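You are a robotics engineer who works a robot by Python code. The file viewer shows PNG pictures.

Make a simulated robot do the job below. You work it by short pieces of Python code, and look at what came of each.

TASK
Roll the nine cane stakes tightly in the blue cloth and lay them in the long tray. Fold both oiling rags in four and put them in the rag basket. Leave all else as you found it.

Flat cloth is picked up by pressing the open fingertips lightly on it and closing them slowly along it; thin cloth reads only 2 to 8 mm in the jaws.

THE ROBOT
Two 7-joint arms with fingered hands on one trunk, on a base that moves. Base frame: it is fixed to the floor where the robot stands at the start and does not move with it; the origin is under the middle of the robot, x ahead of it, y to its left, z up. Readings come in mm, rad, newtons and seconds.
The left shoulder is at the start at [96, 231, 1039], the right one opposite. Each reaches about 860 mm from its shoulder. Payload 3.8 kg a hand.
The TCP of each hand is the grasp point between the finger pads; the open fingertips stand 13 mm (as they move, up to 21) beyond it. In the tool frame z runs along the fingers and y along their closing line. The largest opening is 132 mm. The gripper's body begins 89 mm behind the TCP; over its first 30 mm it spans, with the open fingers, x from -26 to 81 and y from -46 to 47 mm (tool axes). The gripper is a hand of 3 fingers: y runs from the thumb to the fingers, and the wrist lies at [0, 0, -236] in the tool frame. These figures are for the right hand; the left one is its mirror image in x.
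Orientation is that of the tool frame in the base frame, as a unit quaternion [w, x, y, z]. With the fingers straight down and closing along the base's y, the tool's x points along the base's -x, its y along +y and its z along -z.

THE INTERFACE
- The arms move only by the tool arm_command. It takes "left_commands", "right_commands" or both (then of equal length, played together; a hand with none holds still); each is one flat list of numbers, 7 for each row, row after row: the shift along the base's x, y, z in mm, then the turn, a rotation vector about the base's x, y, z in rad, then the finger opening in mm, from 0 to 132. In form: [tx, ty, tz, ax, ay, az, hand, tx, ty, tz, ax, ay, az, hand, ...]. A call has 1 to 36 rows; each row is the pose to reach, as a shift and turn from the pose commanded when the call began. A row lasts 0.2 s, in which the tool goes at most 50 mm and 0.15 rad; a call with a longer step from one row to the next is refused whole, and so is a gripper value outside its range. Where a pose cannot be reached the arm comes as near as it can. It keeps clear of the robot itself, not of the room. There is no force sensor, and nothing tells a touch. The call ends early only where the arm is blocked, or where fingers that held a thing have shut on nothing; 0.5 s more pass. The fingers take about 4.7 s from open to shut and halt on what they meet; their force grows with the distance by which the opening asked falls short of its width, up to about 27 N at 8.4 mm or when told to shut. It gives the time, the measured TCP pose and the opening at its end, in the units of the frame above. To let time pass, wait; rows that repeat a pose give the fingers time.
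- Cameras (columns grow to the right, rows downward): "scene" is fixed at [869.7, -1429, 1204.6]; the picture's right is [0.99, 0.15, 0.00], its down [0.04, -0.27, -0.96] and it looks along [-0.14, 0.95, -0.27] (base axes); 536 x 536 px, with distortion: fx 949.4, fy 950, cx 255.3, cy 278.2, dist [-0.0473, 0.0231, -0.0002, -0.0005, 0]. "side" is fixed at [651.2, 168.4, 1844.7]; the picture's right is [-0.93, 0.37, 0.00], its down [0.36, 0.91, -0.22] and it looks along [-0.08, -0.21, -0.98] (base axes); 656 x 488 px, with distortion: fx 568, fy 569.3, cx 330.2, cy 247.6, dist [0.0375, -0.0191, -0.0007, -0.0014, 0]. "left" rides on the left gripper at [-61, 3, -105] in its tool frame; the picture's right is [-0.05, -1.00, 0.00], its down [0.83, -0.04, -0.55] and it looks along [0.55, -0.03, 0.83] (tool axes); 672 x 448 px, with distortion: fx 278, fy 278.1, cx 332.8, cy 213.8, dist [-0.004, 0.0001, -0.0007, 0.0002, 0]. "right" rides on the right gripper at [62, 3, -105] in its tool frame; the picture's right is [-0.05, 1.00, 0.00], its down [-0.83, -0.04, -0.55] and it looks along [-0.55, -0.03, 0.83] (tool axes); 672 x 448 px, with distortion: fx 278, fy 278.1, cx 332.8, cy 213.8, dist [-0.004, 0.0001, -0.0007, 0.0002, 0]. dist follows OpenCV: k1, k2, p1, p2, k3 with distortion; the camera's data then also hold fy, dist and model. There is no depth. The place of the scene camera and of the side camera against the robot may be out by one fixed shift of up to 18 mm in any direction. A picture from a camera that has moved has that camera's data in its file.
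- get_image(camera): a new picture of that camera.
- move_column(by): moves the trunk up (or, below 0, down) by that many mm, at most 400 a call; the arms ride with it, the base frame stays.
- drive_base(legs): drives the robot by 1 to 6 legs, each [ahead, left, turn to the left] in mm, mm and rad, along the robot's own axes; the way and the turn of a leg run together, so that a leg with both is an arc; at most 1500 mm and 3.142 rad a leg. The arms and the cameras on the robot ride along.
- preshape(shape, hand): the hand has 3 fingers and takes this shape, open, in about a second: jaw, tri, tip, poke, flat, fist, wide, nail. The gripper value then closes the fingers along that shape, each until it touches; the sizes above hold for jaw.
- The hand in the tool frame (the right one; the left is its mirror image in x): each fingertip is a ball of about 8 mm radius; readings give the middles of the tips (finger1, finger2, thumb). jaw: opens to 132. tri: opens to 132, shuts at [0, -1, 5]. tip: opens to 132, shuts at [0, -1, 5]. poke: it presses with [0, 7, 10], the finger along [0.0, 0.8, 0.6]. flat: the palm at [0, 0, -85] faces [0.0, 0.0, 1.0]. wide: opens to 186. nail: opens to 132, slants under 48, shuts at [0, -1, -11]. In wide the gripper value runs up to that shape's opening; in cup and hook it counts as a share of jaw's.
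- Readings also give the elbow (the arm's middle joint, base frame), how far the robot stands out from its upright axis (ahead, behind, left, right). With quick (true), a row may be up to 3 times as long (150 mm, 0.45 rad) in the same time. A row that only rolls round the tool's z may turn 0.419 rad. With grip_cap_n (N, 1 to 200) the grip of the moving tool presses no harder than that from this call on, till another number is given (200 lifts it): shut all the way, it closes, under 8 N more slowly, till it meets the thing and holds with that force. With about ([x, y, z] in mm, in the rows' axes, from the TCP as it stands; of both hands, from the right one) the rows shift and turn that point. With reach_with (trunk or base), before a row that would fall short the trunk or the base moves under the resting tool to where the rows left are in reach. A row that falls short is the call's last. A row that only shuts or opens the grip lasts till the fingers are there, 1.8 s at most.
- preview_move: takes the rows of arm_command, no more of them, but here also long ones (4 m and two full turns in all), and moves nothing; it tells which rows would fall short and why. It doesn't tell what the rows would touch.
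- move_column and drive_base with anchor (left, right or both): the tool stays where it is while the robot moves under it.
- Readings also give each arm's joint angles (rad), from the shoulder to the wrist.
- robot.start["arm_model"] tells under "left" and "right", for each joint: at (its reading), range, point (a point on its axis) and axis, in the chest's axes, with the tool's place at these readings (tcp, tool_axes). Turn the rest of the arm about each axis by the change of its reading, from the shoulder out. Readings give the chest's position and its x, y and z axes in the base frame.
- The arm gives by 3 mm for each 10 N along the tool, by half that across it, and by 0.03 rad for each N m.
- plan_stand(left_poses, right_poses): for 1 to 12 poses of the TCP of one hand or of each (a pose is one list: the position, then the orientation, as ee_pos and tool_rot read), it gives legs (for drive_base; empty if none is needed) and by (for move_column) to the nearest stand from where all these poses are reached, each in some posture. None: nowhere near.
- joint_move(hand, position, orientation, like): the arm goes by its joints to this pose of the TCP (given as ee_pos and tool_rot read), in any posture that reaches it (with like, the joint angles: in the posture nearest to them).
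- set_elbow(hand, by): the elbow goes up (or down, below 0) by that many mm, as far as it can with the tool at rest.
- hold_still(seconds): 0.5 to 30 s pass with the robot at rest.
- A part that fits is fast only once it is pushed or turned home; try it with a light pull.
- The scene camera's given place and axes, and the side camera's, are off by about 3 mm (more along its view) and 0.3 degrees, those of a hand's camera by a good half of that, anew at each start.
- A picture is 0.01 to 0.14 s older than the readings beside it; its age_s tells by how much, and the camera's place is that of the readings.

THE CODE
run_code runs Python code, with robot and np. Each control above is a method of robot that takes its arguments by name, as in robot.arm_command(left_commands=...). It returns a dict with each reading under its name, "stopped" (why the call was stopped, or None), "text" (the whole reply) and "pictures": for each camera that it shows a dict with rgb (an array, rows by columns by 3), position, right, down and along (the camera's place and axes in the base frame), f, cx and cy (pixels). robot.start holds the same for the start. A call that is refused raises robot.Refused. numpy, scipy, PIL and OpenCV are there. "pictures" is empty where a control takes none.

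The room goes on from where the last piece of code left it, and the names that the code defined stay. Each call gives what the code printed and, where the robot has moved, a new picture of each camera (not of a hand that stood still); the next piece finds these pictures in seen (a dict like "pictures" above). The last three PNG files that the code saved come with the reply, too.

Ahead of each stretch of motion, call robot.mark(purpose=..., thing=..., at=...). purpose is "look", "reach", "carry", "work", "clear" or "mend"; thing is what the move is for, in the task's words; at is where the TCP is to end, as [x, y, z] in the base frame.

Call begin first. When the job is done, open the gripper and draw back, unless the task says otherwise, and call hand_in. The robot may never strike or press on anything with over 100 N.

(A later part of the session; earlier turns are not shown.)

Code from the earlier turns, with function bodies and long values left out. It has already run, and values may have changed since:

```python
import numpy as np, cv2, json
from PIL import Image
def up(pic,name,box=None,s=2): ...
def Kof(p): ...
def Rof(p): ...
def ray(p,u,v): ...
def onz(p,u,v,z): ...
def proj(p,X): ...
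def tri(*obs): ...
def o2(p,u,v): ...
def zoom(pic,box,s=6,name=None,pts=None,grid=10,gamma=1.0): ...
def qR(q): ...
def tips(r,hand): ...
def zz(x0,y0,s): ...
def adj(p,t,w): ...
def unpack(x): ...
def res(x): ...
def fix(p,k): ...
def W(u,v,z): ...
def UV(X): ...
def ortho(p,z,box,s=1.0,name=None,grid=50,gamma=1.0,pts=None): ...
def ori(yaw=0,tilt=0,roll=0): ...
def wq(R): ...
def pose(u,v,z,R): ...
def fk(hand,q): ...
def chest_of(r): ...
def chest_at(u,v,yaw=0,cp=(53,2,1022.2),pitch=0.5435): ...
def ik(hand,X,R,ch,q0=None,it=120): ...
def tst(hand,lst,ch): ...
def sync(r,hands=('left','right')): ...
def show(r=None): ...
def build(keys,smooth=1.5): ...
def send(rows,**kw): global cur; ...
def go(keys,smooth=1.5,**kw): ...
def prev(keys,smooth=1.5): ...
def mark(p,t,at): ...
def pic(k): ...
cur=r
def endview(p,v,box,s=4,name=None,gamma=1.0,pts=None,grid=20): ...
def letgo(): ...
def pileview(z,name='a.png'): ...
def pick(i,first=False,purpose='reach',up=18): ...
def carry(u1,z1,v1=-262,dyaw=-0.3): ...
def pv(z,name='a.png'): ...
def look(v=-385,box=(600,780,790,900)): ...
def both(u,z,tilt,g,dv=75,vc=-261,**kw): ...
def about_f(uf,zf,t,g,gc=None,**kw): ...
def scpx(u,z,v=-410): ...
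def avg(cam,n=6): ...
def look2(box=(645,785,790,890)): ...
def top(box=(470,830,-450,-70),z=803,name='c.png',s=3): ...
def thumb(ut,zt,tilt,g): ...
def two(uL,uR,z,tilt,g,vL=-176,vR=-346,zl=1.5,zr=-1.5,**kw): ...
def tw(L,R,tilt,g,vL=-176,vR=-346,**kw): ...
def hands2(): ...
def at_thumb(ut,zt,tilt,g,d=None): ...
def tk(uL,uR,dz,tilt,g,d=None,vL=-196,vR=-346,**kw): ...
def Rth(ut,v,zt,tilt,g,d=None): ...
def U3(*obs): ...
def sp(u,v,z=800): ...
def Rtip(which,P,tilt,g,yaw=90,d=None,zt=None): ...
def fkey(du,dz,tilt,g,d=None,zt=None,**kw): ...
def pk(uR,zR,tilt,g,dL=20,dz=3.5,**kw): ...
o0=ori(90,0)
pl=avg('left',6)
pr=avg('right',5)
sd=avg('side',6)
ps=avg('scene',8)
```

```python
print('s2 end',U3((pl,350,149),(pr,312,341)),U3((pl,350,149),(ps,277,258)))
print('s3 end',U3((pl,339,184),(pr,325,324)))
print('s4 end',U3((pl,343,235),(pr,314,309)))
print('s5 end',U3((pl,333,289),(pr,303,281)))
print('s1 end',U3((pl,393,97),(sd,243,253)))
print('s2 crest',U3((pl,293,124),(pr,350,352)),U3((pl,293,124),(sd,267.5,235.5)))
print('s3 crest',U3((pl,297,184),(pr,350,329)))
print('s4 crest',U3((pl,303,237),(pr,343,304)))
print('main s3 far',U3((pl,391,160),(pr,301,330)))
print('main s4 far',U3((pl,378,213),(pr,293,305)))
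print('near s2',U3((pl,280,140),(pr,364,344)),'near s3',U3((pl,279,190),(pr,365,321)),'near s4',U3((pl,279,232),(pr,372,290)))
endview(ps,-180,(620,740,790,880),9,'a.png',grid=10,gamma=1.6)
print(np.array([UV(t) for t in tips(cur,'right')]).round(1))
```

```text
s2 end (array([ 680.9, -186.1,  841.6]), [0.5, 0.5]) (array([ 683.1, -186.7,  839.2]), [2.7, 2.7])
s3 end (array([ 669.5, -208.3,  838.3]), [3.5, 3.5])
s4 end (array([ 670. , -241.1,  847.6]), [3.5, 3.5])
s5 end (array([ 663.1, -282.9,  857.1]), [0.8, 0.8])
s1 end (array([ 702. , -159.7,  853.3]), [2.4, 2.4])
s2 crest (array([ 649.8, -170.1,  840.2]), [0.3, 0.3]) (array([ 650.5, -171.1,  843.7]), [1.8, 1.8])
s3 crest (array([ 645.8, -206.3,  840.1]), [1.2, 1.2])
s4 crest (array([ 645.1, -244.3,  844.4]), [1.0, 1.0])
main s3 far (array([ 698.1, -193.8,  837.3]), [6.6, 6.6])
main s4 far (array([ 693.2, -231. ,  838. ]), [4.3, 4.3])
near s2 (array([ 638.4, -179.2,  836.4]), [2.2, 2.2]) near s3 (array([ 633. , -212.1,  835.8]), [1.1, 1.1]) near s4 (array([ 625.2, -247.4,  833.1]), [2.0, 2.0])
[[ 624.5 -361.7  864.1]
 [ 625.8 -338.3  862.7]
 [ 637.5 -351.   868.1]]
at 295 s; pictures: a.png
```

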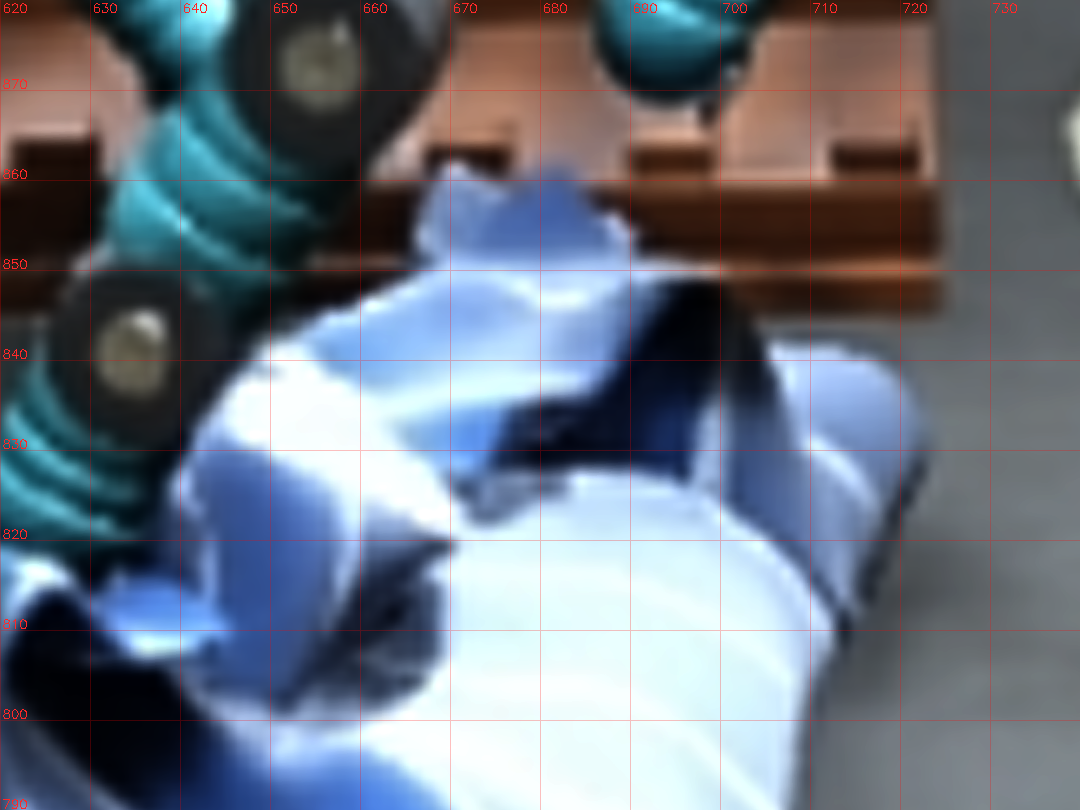

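```python
mark('mend','blue cloth',(668,-174,852))
r=go([dict(L=Rtip('t',(716,-193,862),18,32,66),v=22),
      dict(L=Rtip('t',(712,-191,839),20,32,66),v=14),
      dict(L=Rtip('t',(695,-183,838.5),20,32,66),v=9),
      dict(L=Rtip('t',(677,-175,840),20,32,66),v=9)],smooth=1.0)
print(np.array([UV(t) for t in tips(cur,'left')]).round(1))
pl,pr=hands2()
ps=avg('scene',4);endview(ps,-180,(620,760,790,890),8,'a.png',grid=10,gamma=1.4)
```

```text
[[ 640.  -145.5  853.2]
 [ 630.9 -166.9  854.7]
 [ 677.8 -176.1  839.7]]
at 298 s; pictures: scene, left, side, b.png, a.png
```

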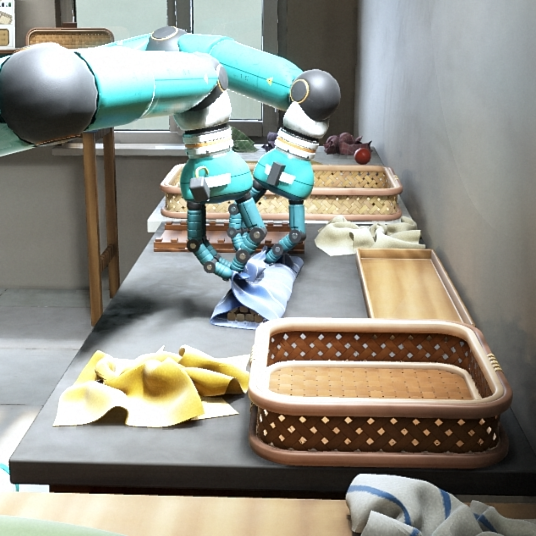

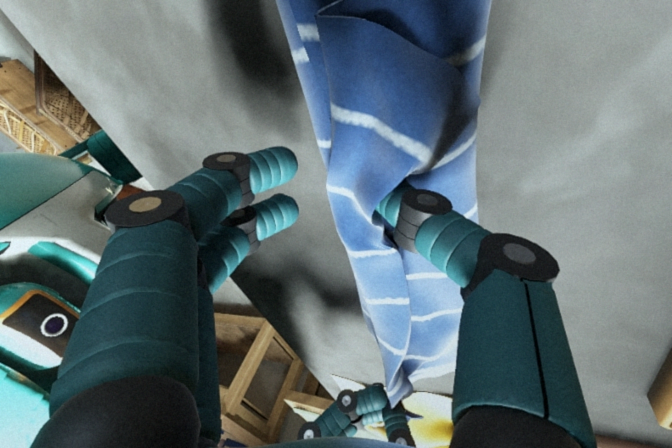

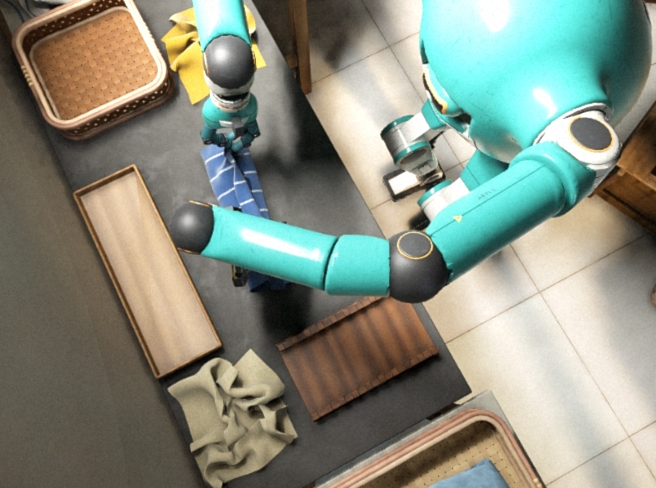

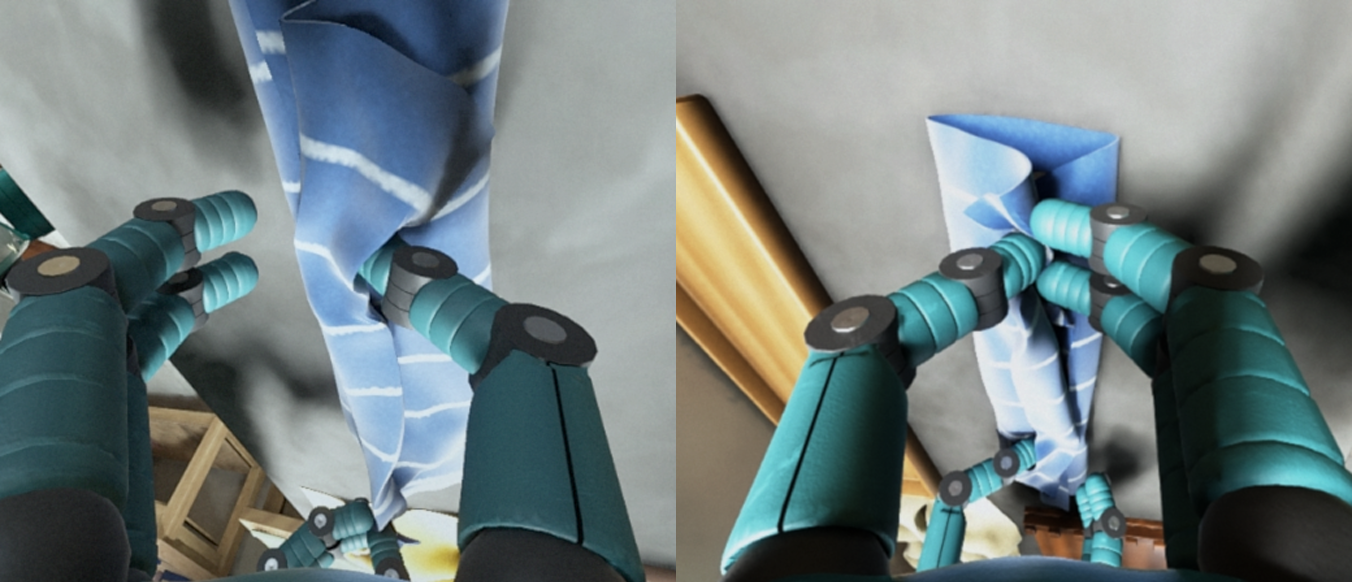

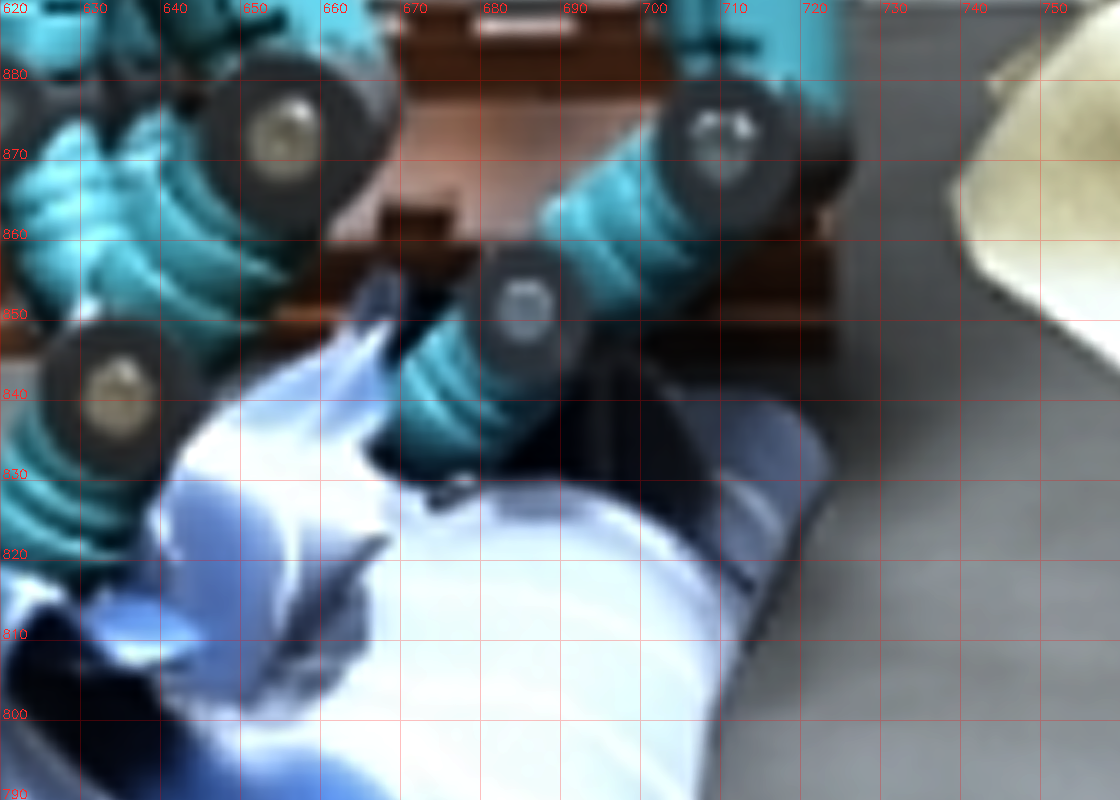

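```python
r=go([dict(L=Rtip('t',(671,-172.5,840.5),22,20,66),n=2.2),dict(L=Rtip('t',(668,-171,842),22,0,66,6,2),n=4),dict(L=Rtip('t',(668,-171,842),22,0,66,6,2),n=2.5)],grip_cap_n=16)
print(cur['left_fingertips'],cur['left_width'])
r=go([dict(L=((650,-168,866),ori(74,10),0),v=10),dict(L=((628,-168,868),ori(83,0),0),R=((615,-349,858),ori(83,-6),0),v=12)])
show()
pl,pr=hands2()
ps=avg('scene',4);endview(ps,-368,(560,760,790,930),6,'a.png',grid=10,gamma=1.3)
```

```text
[[-11.2, 5.7, 6.0], [11.5, 6.8, 7.5], [0.7, -5.8, 4.5]] 0.0
left uvz [ 627.9 -168.7  867.7] w 0.0 zax [-0. -0. -1.] yax [-0.99  0.12  0.  ] tips [[-11.3, 5.0, 6.0], [11.5, 6.8, 7.5], [0.7, -5.8, 4.5]] q [ 2.54  0.94 -1.87  1.68 -1.11  1.28  0.98] elb [ 475.   78. 1176.]
right uvz [ 614.6 -348.2  858.2] w 5.8 zax [ 0.1  -0.   -0.99] yax [-0.99  0.12 -0.1 ] tips [[11.7, 5.9, 2.5], [-11.6, 7.6, 4.1], [-0.5, -6.2, 0.8]] q [ 2.22  1.05 -1.43  1.87  1.7  -1.48 -1.71] elb [ 483. -627. 1105.]
t 302.2 stopped None
at 302 s; pictures: scene, right, left, side, b.png, a.png
```

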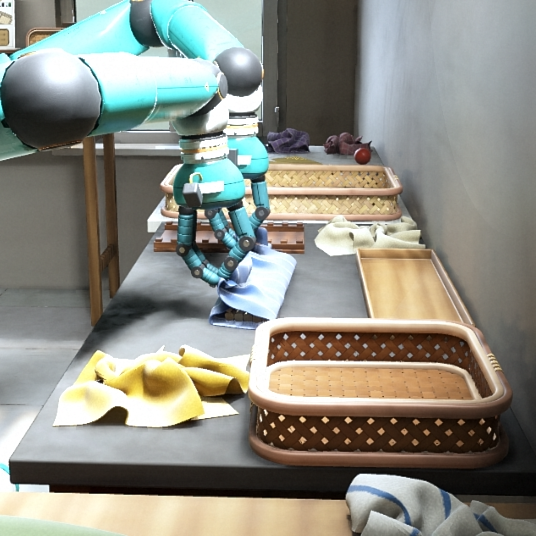

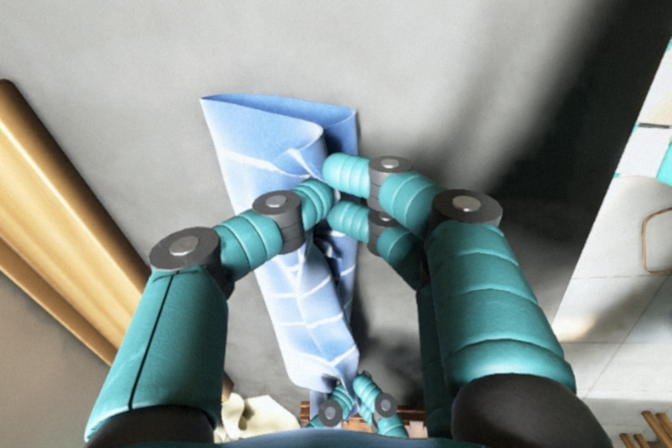

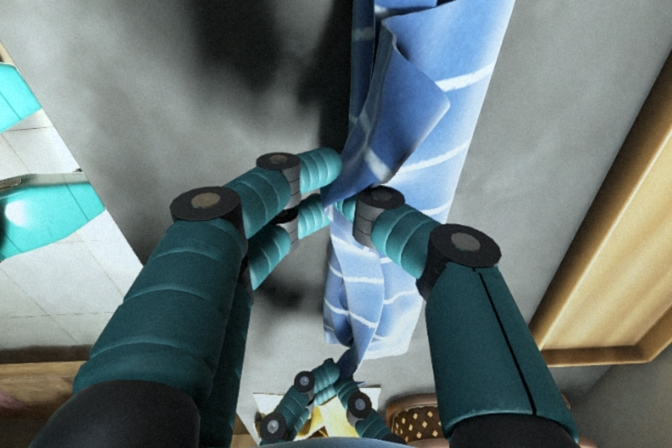

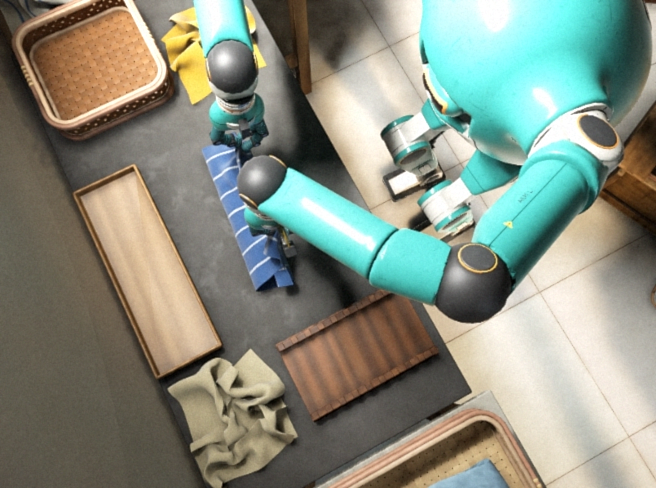

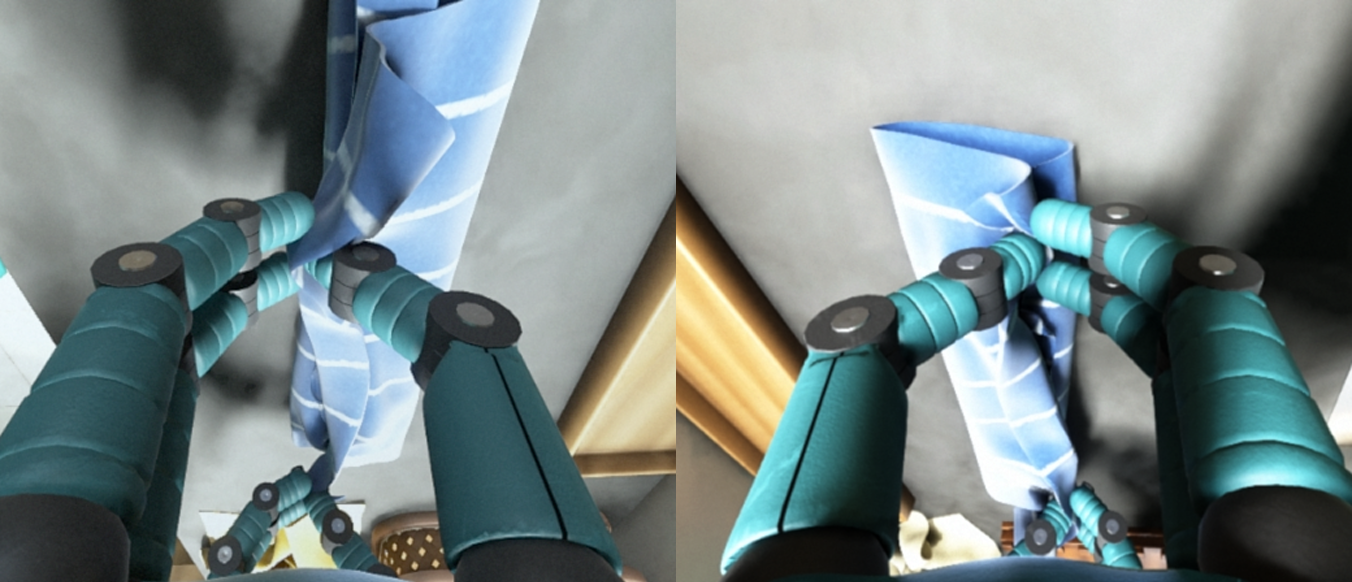

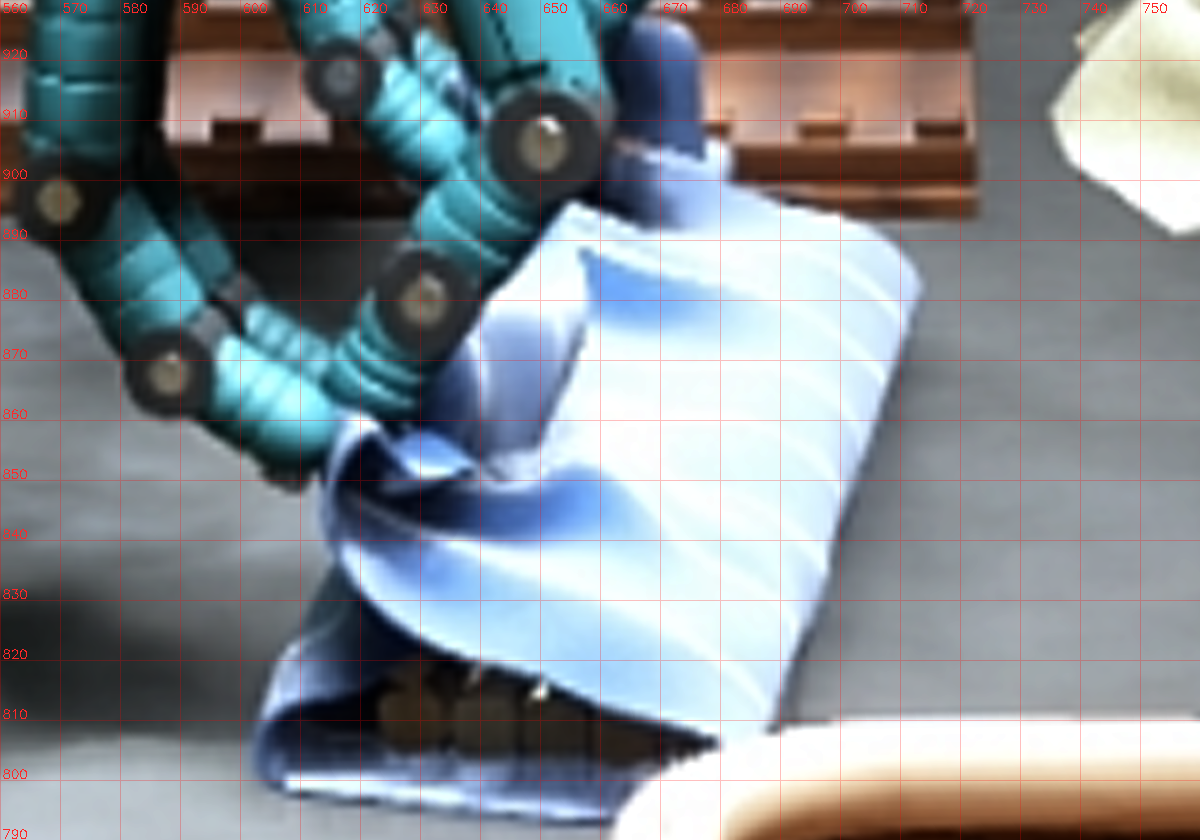

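```python
mark('mend','blue cloth',(760,-265,818))
r=go([dict(L=((612,-164,834),ori(86,-10),0),R=((600,-350,830),ori(86,-10),0),v=16),
      dict(L=((556,-166,830),ori(90,-10),0),R=((567,-354,827),ori(90,-10),0),v=14)])
pl,pr=hands2()
top((500,760,-420,-70),815,s=3)
ps=avg('scene',4);endview(ps,-368,(520,720,790,900),6,'a.png',grid=10,gamma=1.0)
show()
```

```text
left uvz [ 556.4 -167.   830.1] w 0.0 zax [ 0.17  0.   -0.99] yax [-0.99  0.   -0.17] tips [[-11.3, 5.0, 6.0], [11.5, 6.8, 7.5], [0.7, -5.8, 4.5]] q [ 2.63  1.   -1.98  2.14 -1.41  1.06  1.55] elb [ 457.   94. 1197.]
right uvz [ 566.5 -354.4  827.2] w 5.8 zax [ 0.18  0.   -0.98] yax [-0.98 -0.   -0.18] tips [[11.7, 5.9, 2.5], [-11.6, 7.6, 4.1], [-0.5, -6.2, 0.8]] q [ 2.19  1.12 -1.47  2.15  1.56 -1.41 -1.62] elb [ 474. -646. 1100.]
t 304.2 stopped None
at 304 s; pictures: scene, right, left, side, b.png, c.png, a.png
```

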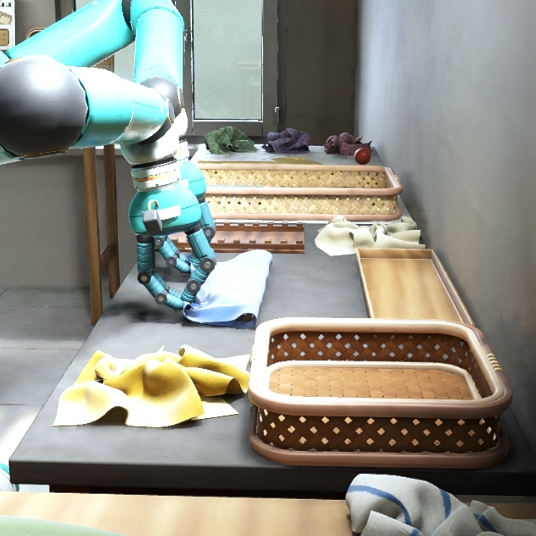

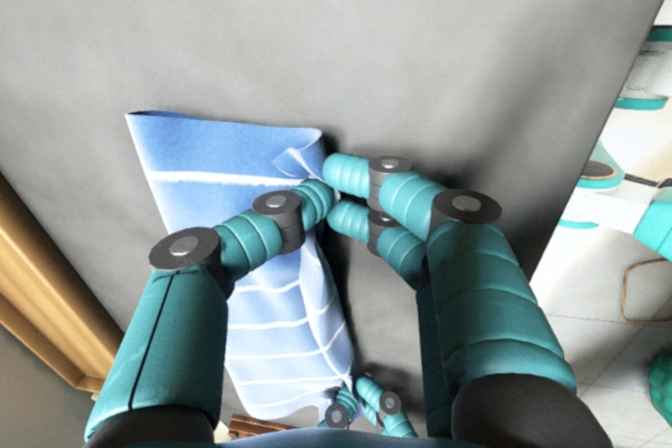

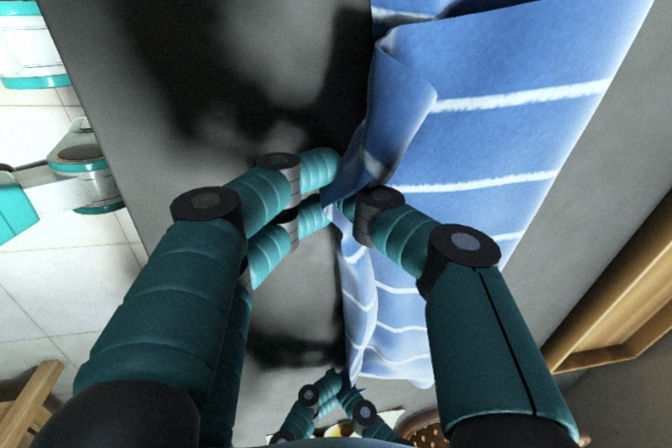

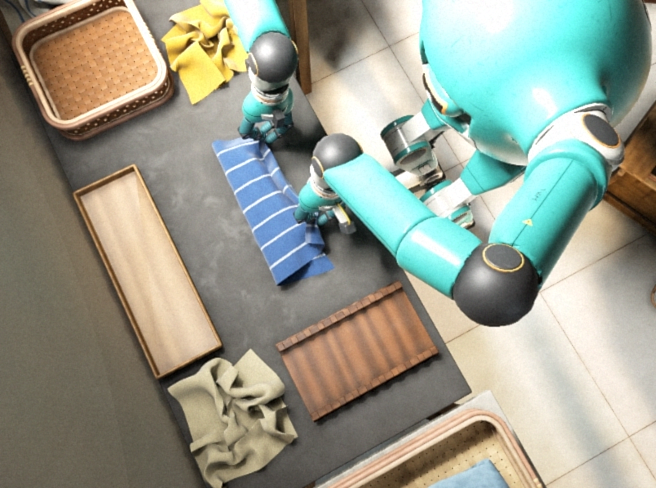

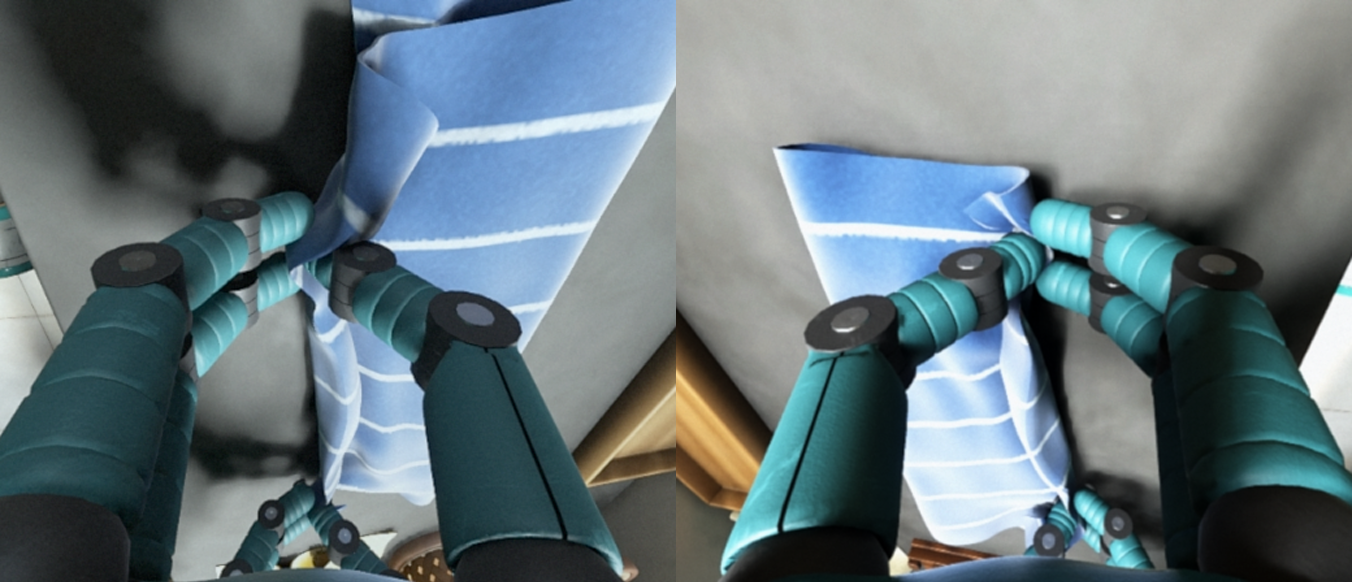

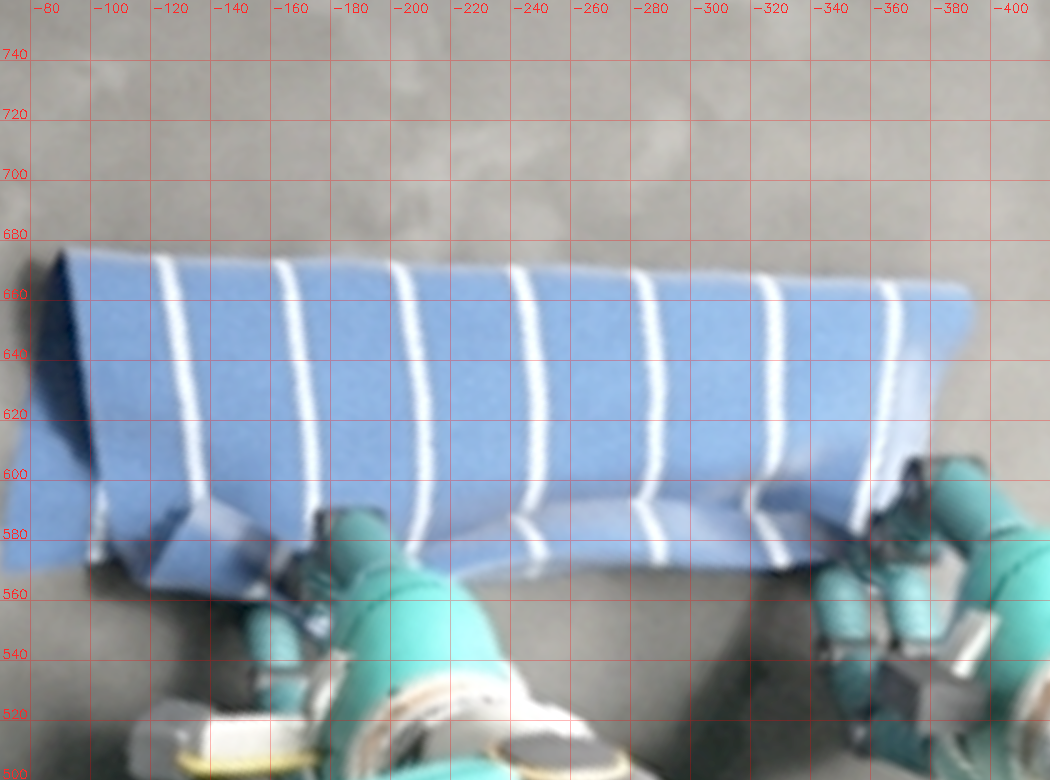

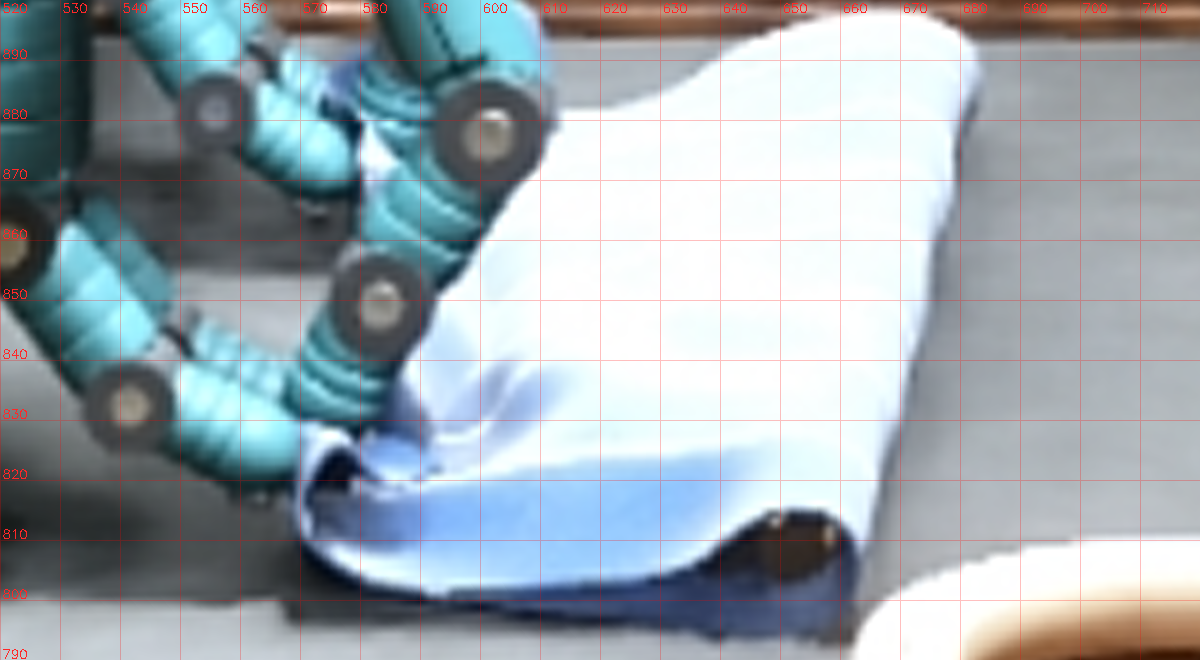

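```python
def Fk(P,tilt,g=0,zt=5,d=6,yaw=90): return Rtip('f',P,tilt,g,yaw,d,zt)
mark('mend','blue cloth',(545,-262,818))
r=go([dict(L=Fk((580,-168,826),-16,zt=6.5),R=Fk((577,-350,822),-16,zt=3.3),v=14),
      dict(L=Fk((581,-168,811),-16,zt=6.5),R=Fk((578,-350,807.5),-16,zt=3.3),v=7),
      dict(L=Fk((580,-168,811),-16,zt=6.5),R=Fk((577,-350,807.5),-16,zt=3.3),n=0.8),
      dict(L=Fk((536,-172,811),-16,zt=6.5),R=Fk((541,-354,807.5),-16,zt=3.3),v=12)],smooth=1.0)
for h in('left','right'): print(np.array([UV(t) for t in tips(cur,h)]).round(1))
top((480,760,-420,-50),815,s=3)
pl,pr=hands2()
```

```text
[[ 537.7 -161.7  811.7]
 [ 536.3 -184.5  809.7]
 [ 547.6 -173.8  816.1]]
[[ 541.  -365.9  808.2]
 [ 539.7 -342.6  806.3]
 [ 552.1 -353.7  813.2]]
at 307 s; pictures: scene, right, left, side, c.png, b.png
```

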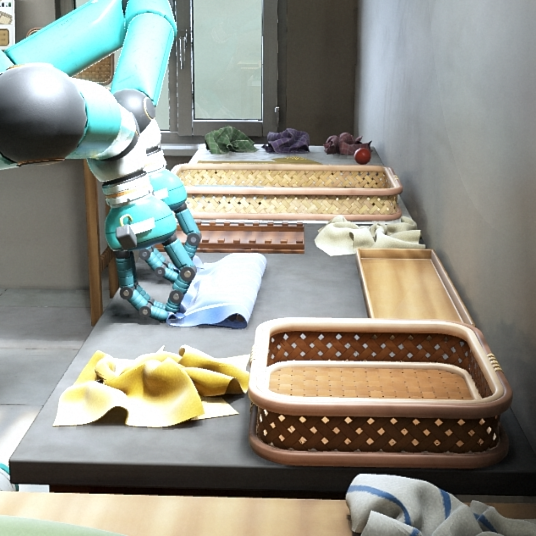

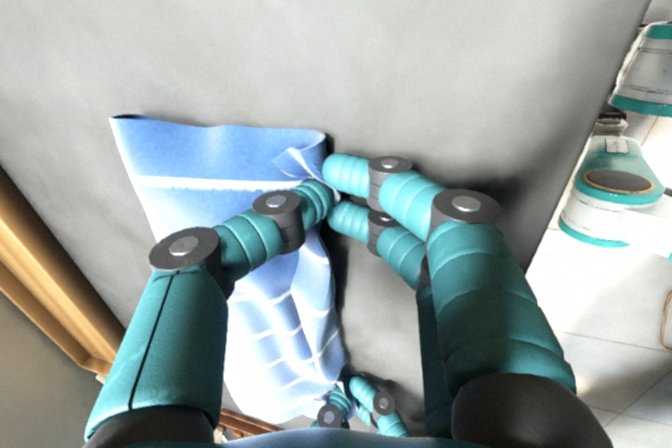

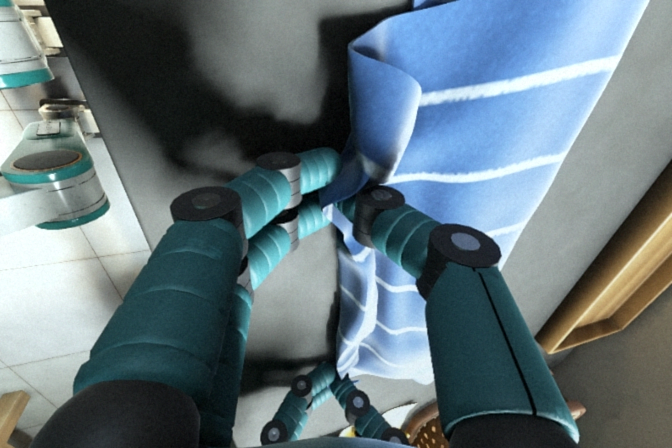

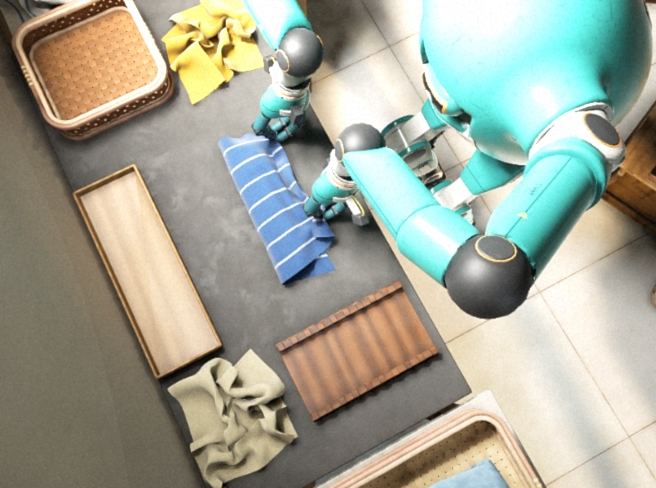

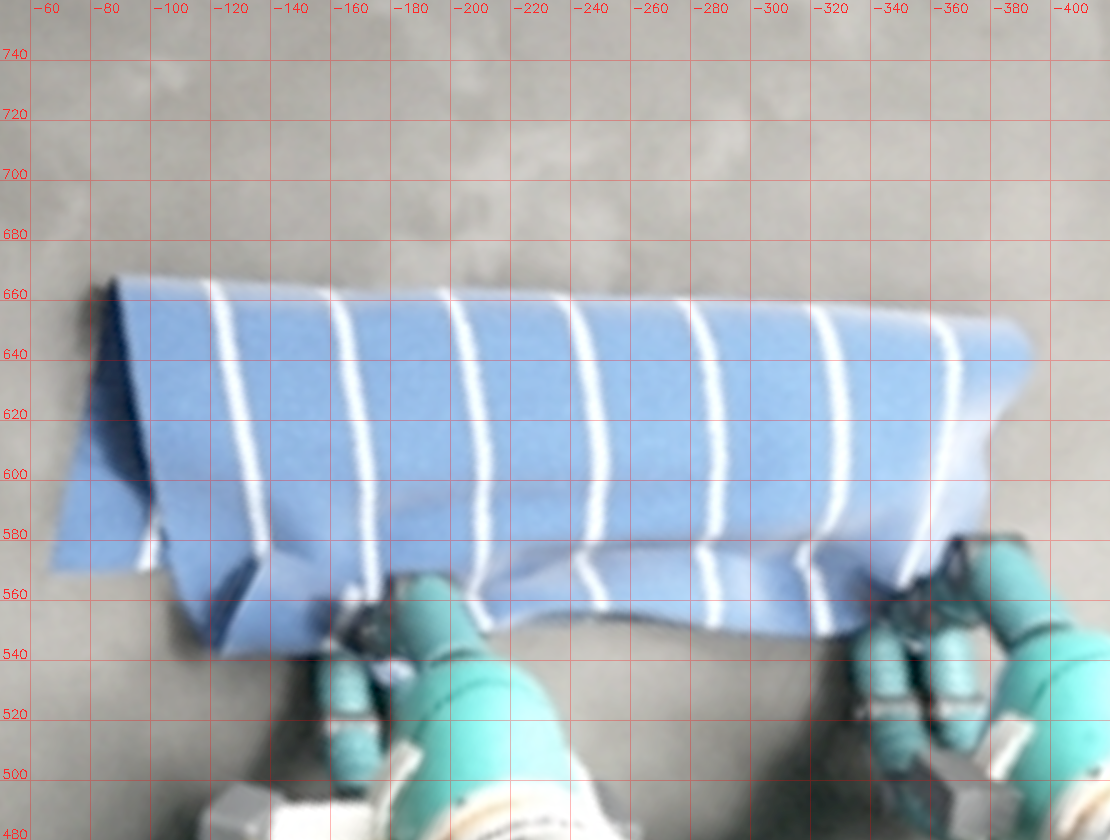

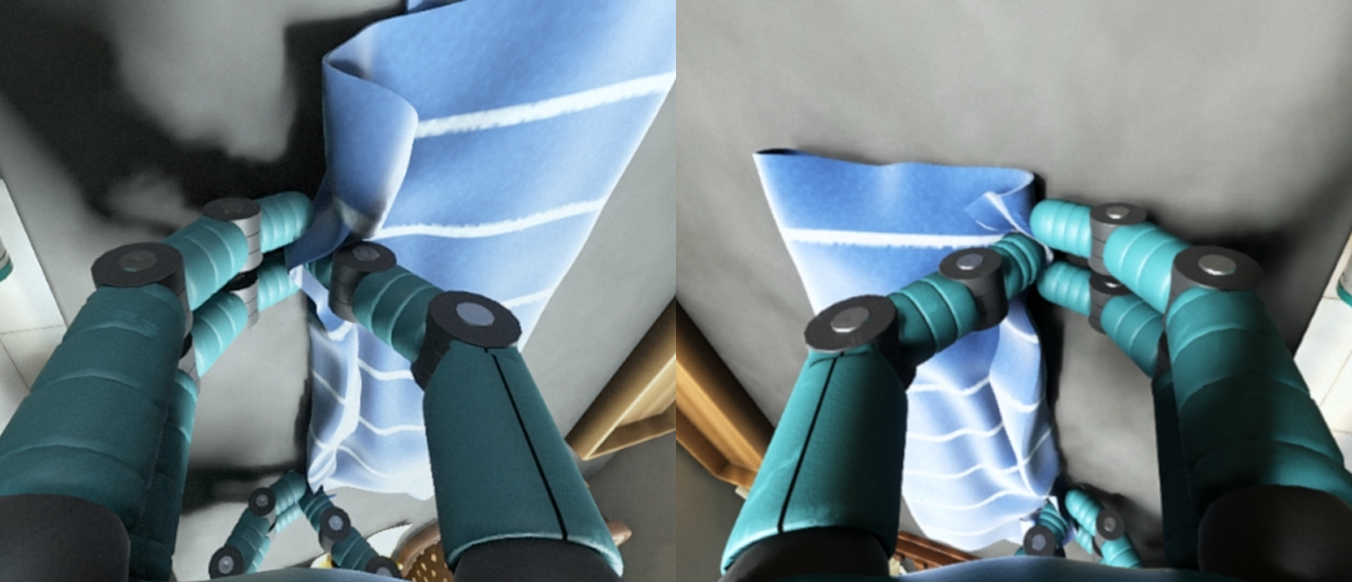

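```python
mark('mend','blue cloth',(783,-261,830))
def k2(L,R,tilt,g=0,vL=-163,vR=-359,**kw): return dict(L=((L[0],vL,L[1]),ori(90,tilt),g),R=((R[0],vR,R[1]),ori(90,tilt),g),**kw)
r=go([k2((546,850),(550,844),-12,vL=-170,vR=-355,v=24),k2((560,893),(568,881),-8,v=32),k2((598,929),(602,911),-4,v=34),k2((658,946),(655,926),0,v=34),
      k2((732,924),(724,906),-4,v=34),k2((775,880),(763,866),-8,v=30),k2((791,838),(778,830),-12,v=18),k2((787,833),(774,822),-12,v=6)])
mark('clear','blue cloth',(640,-245,880))
r=go([k2((786,834),(773,822),-12,14,n=2.7),k2((778,872),(768,866),-8,20,v=22),k2((640,890),(630,886),-4,28,vL=-150,vR=-320,v=42)])
show()
pl,pr=hands2()
top((500,830,-430,-50),806,s=3)
ps=avg('scene',4);endview(ps,-368,(540,800,790,900),5,'a.png',grid=10,gamma=1.3)
```

```text
left uvz [ 640.1 -150.4  889.8] w 27.7 zax [ 0.07 -0.   -1.  ] yax [-1.    0.   -0.07] tips [[-11.9, 22.0, 5.4], [11.0, 22.0, 4.8], [0.1, -23.7, 3.9]] q [ 2.56  1.   -1.85  1.71 -1.17  1.29  1.1 ] elb [ 464.   96. 1185.]
right uvz [ 629.2 -319.7  886. ] w 26.6 zax [ 0.07  0.   -1.  ] yax [-1.   -0.   -0.07] tips [[11.4, 22.0, 5.4], [-11.8, 22.8, 4.9], [-0.2, -22.1, 4.0]] q [ 2.28  0.95 -1.43  1.71  1.78 -1.53 -1.88] elb [ 495. -594. 1119.]
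t 313.6 stopped None
at 314 s; pictures: scene, right, left, side, b.png, c.png, a.png
```

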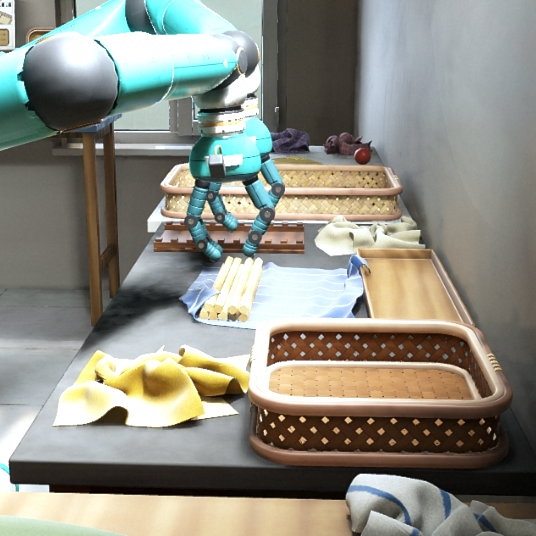

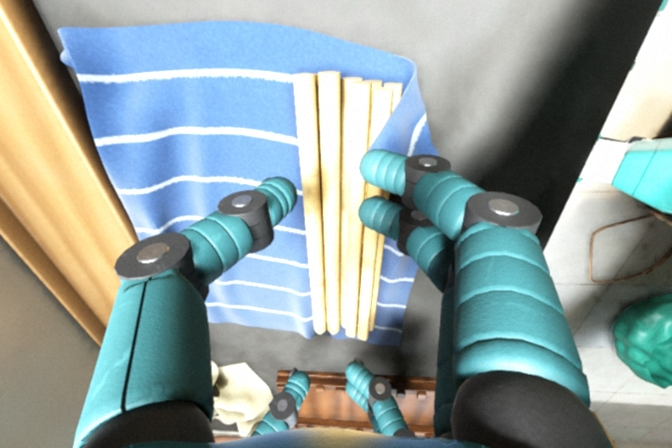

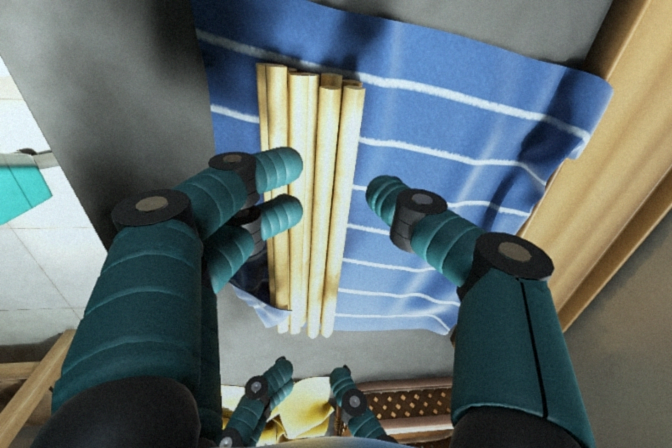

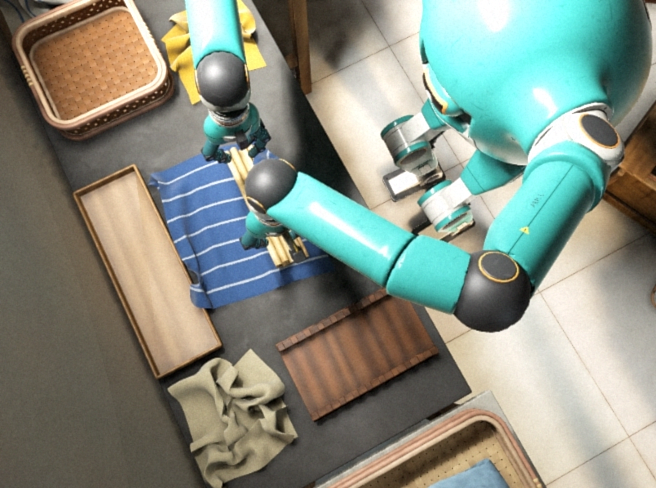

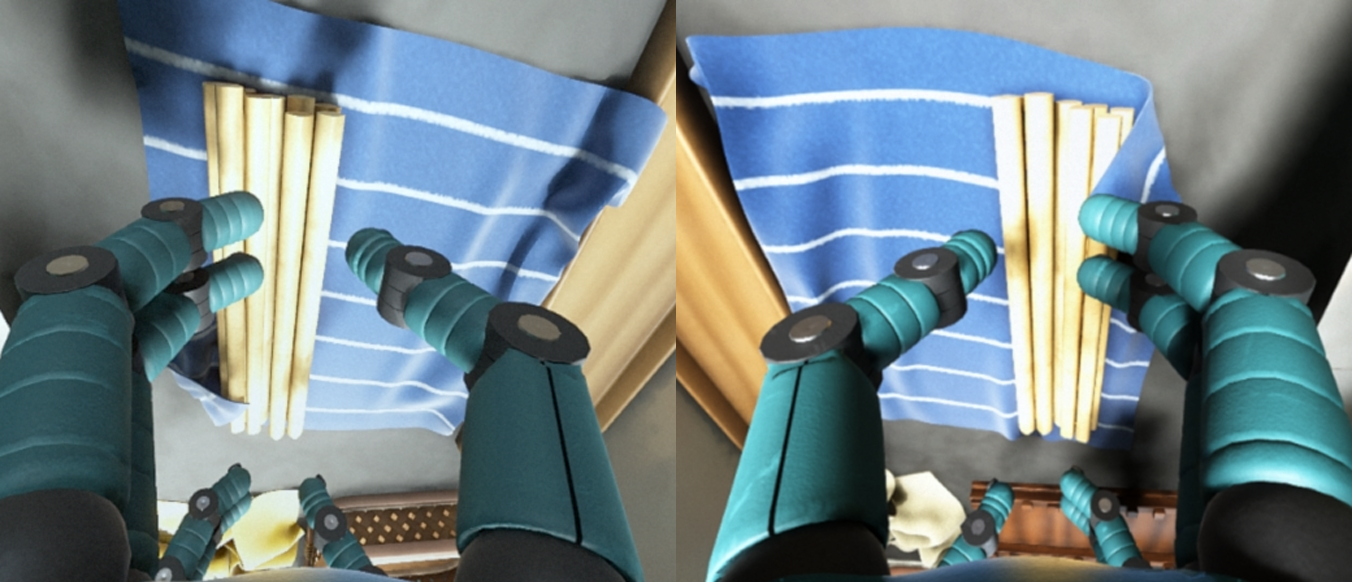

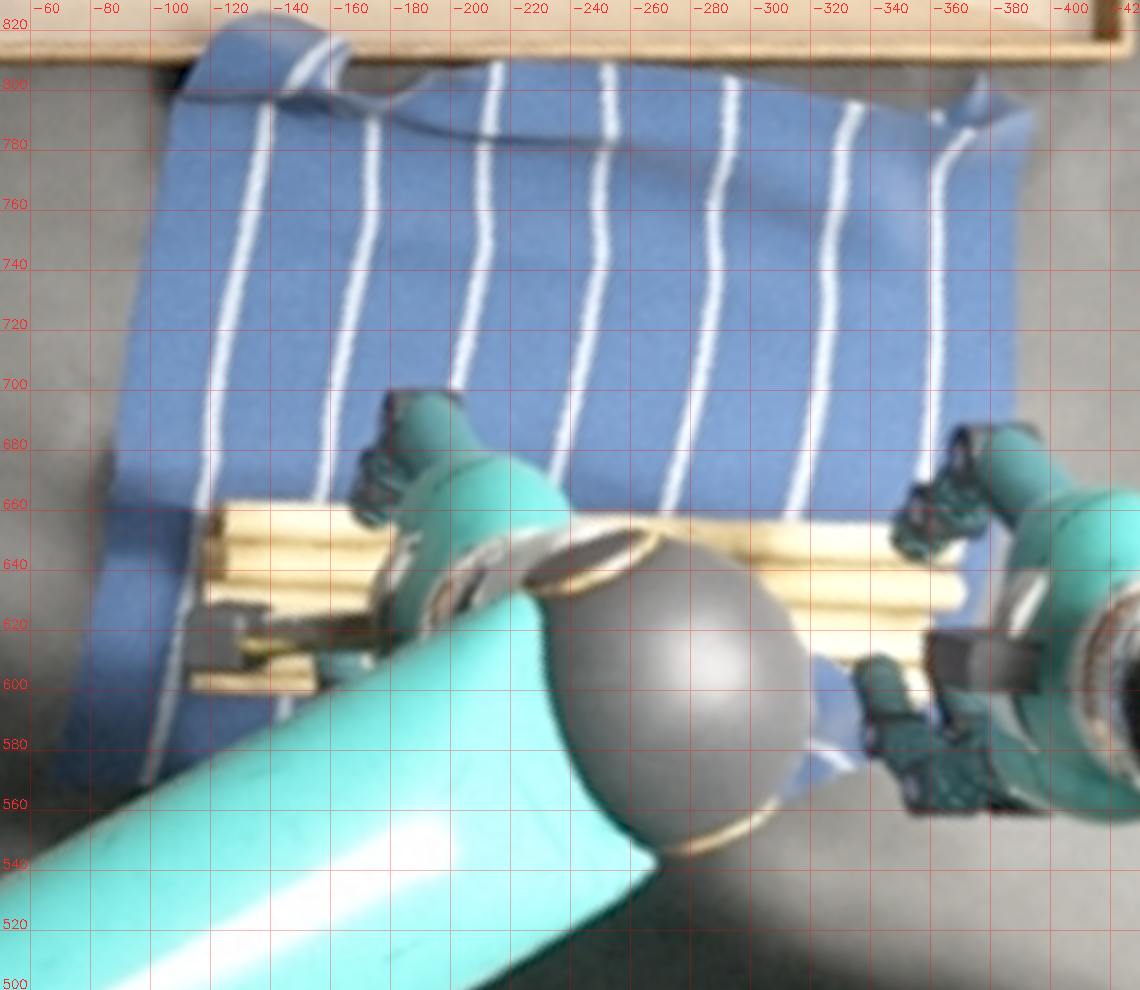

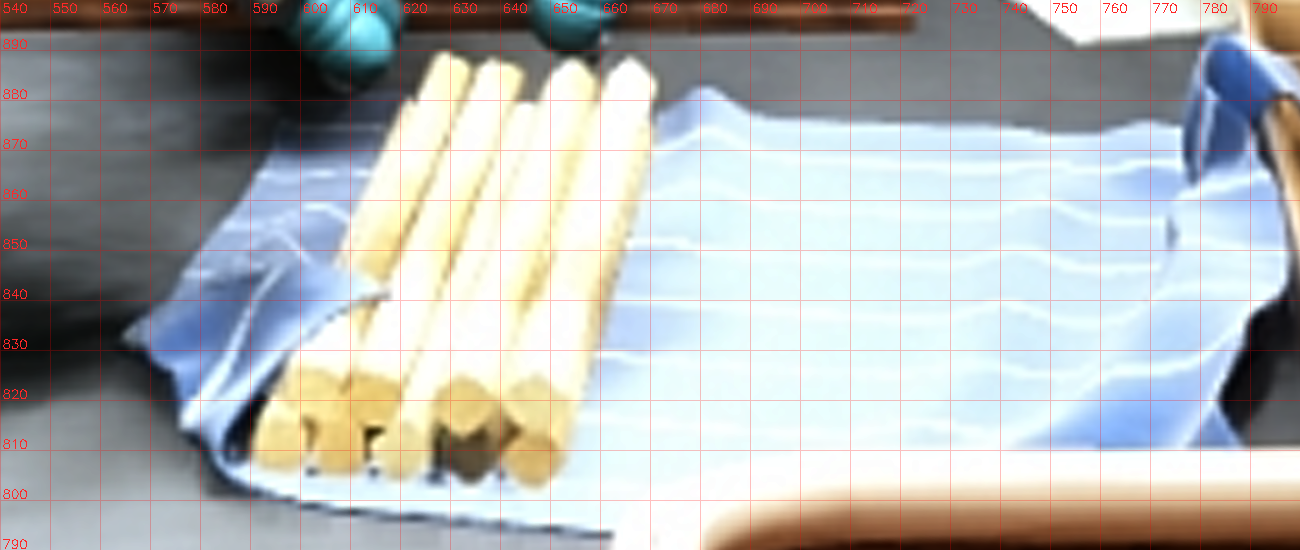

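```python
a=ortho(pl,804,(530,690,-380,-60),3.5,grid=10,gamma=0.7)
b=ortho(pr,801,(530,690,-380,-60),3.5,grid=10,gamma=1.1)
Image.fromarray(np.vstack([a,b])).save('a.png')
for q in [(197,30),(211,108),(215,140)]: print('L edge',UV(onz(pl,*q,803)).round(1))
for q in [(402,330),(407,305),(414,280)]: print('R edge',UV(onz(pr,*q,800)).round(1))
for q in [(258,70),(261,140)]: print('L foot',UV(onz(pl,*q,810)).round(1))
for q in [(375,325),(383,260)]: print('R foot',UV(onz(pr,*q,807)).round(1))
Image.fromarray(np.hstack([zoom(pl,(190,200,350,360),4,gamma=0.6,grid=20),zoom(pr,(330,40,490,200),4,gamma=1.3,grid=20)])).save('b.png')
```

```text
L edge [566.6 -92.8 803. ]
L edge [ 566.4 -134.6  803. ]
L edge [ 565.2 -155.7  803. ]
R edge [565.  -91.7 800. ]
R edge [ 564.  -136.1  800. ]
R edge [ 561.2 -174.   800. ]
L foot [ 599.4 -110.6  810. ]
L foot [ 597.3 -152.4  810. ]
R foot [ 596.5 -109.8  807. ]
R foot [ 593.1 -206.5  807. ]
at 314 s; pictures: a.png, b.png
```

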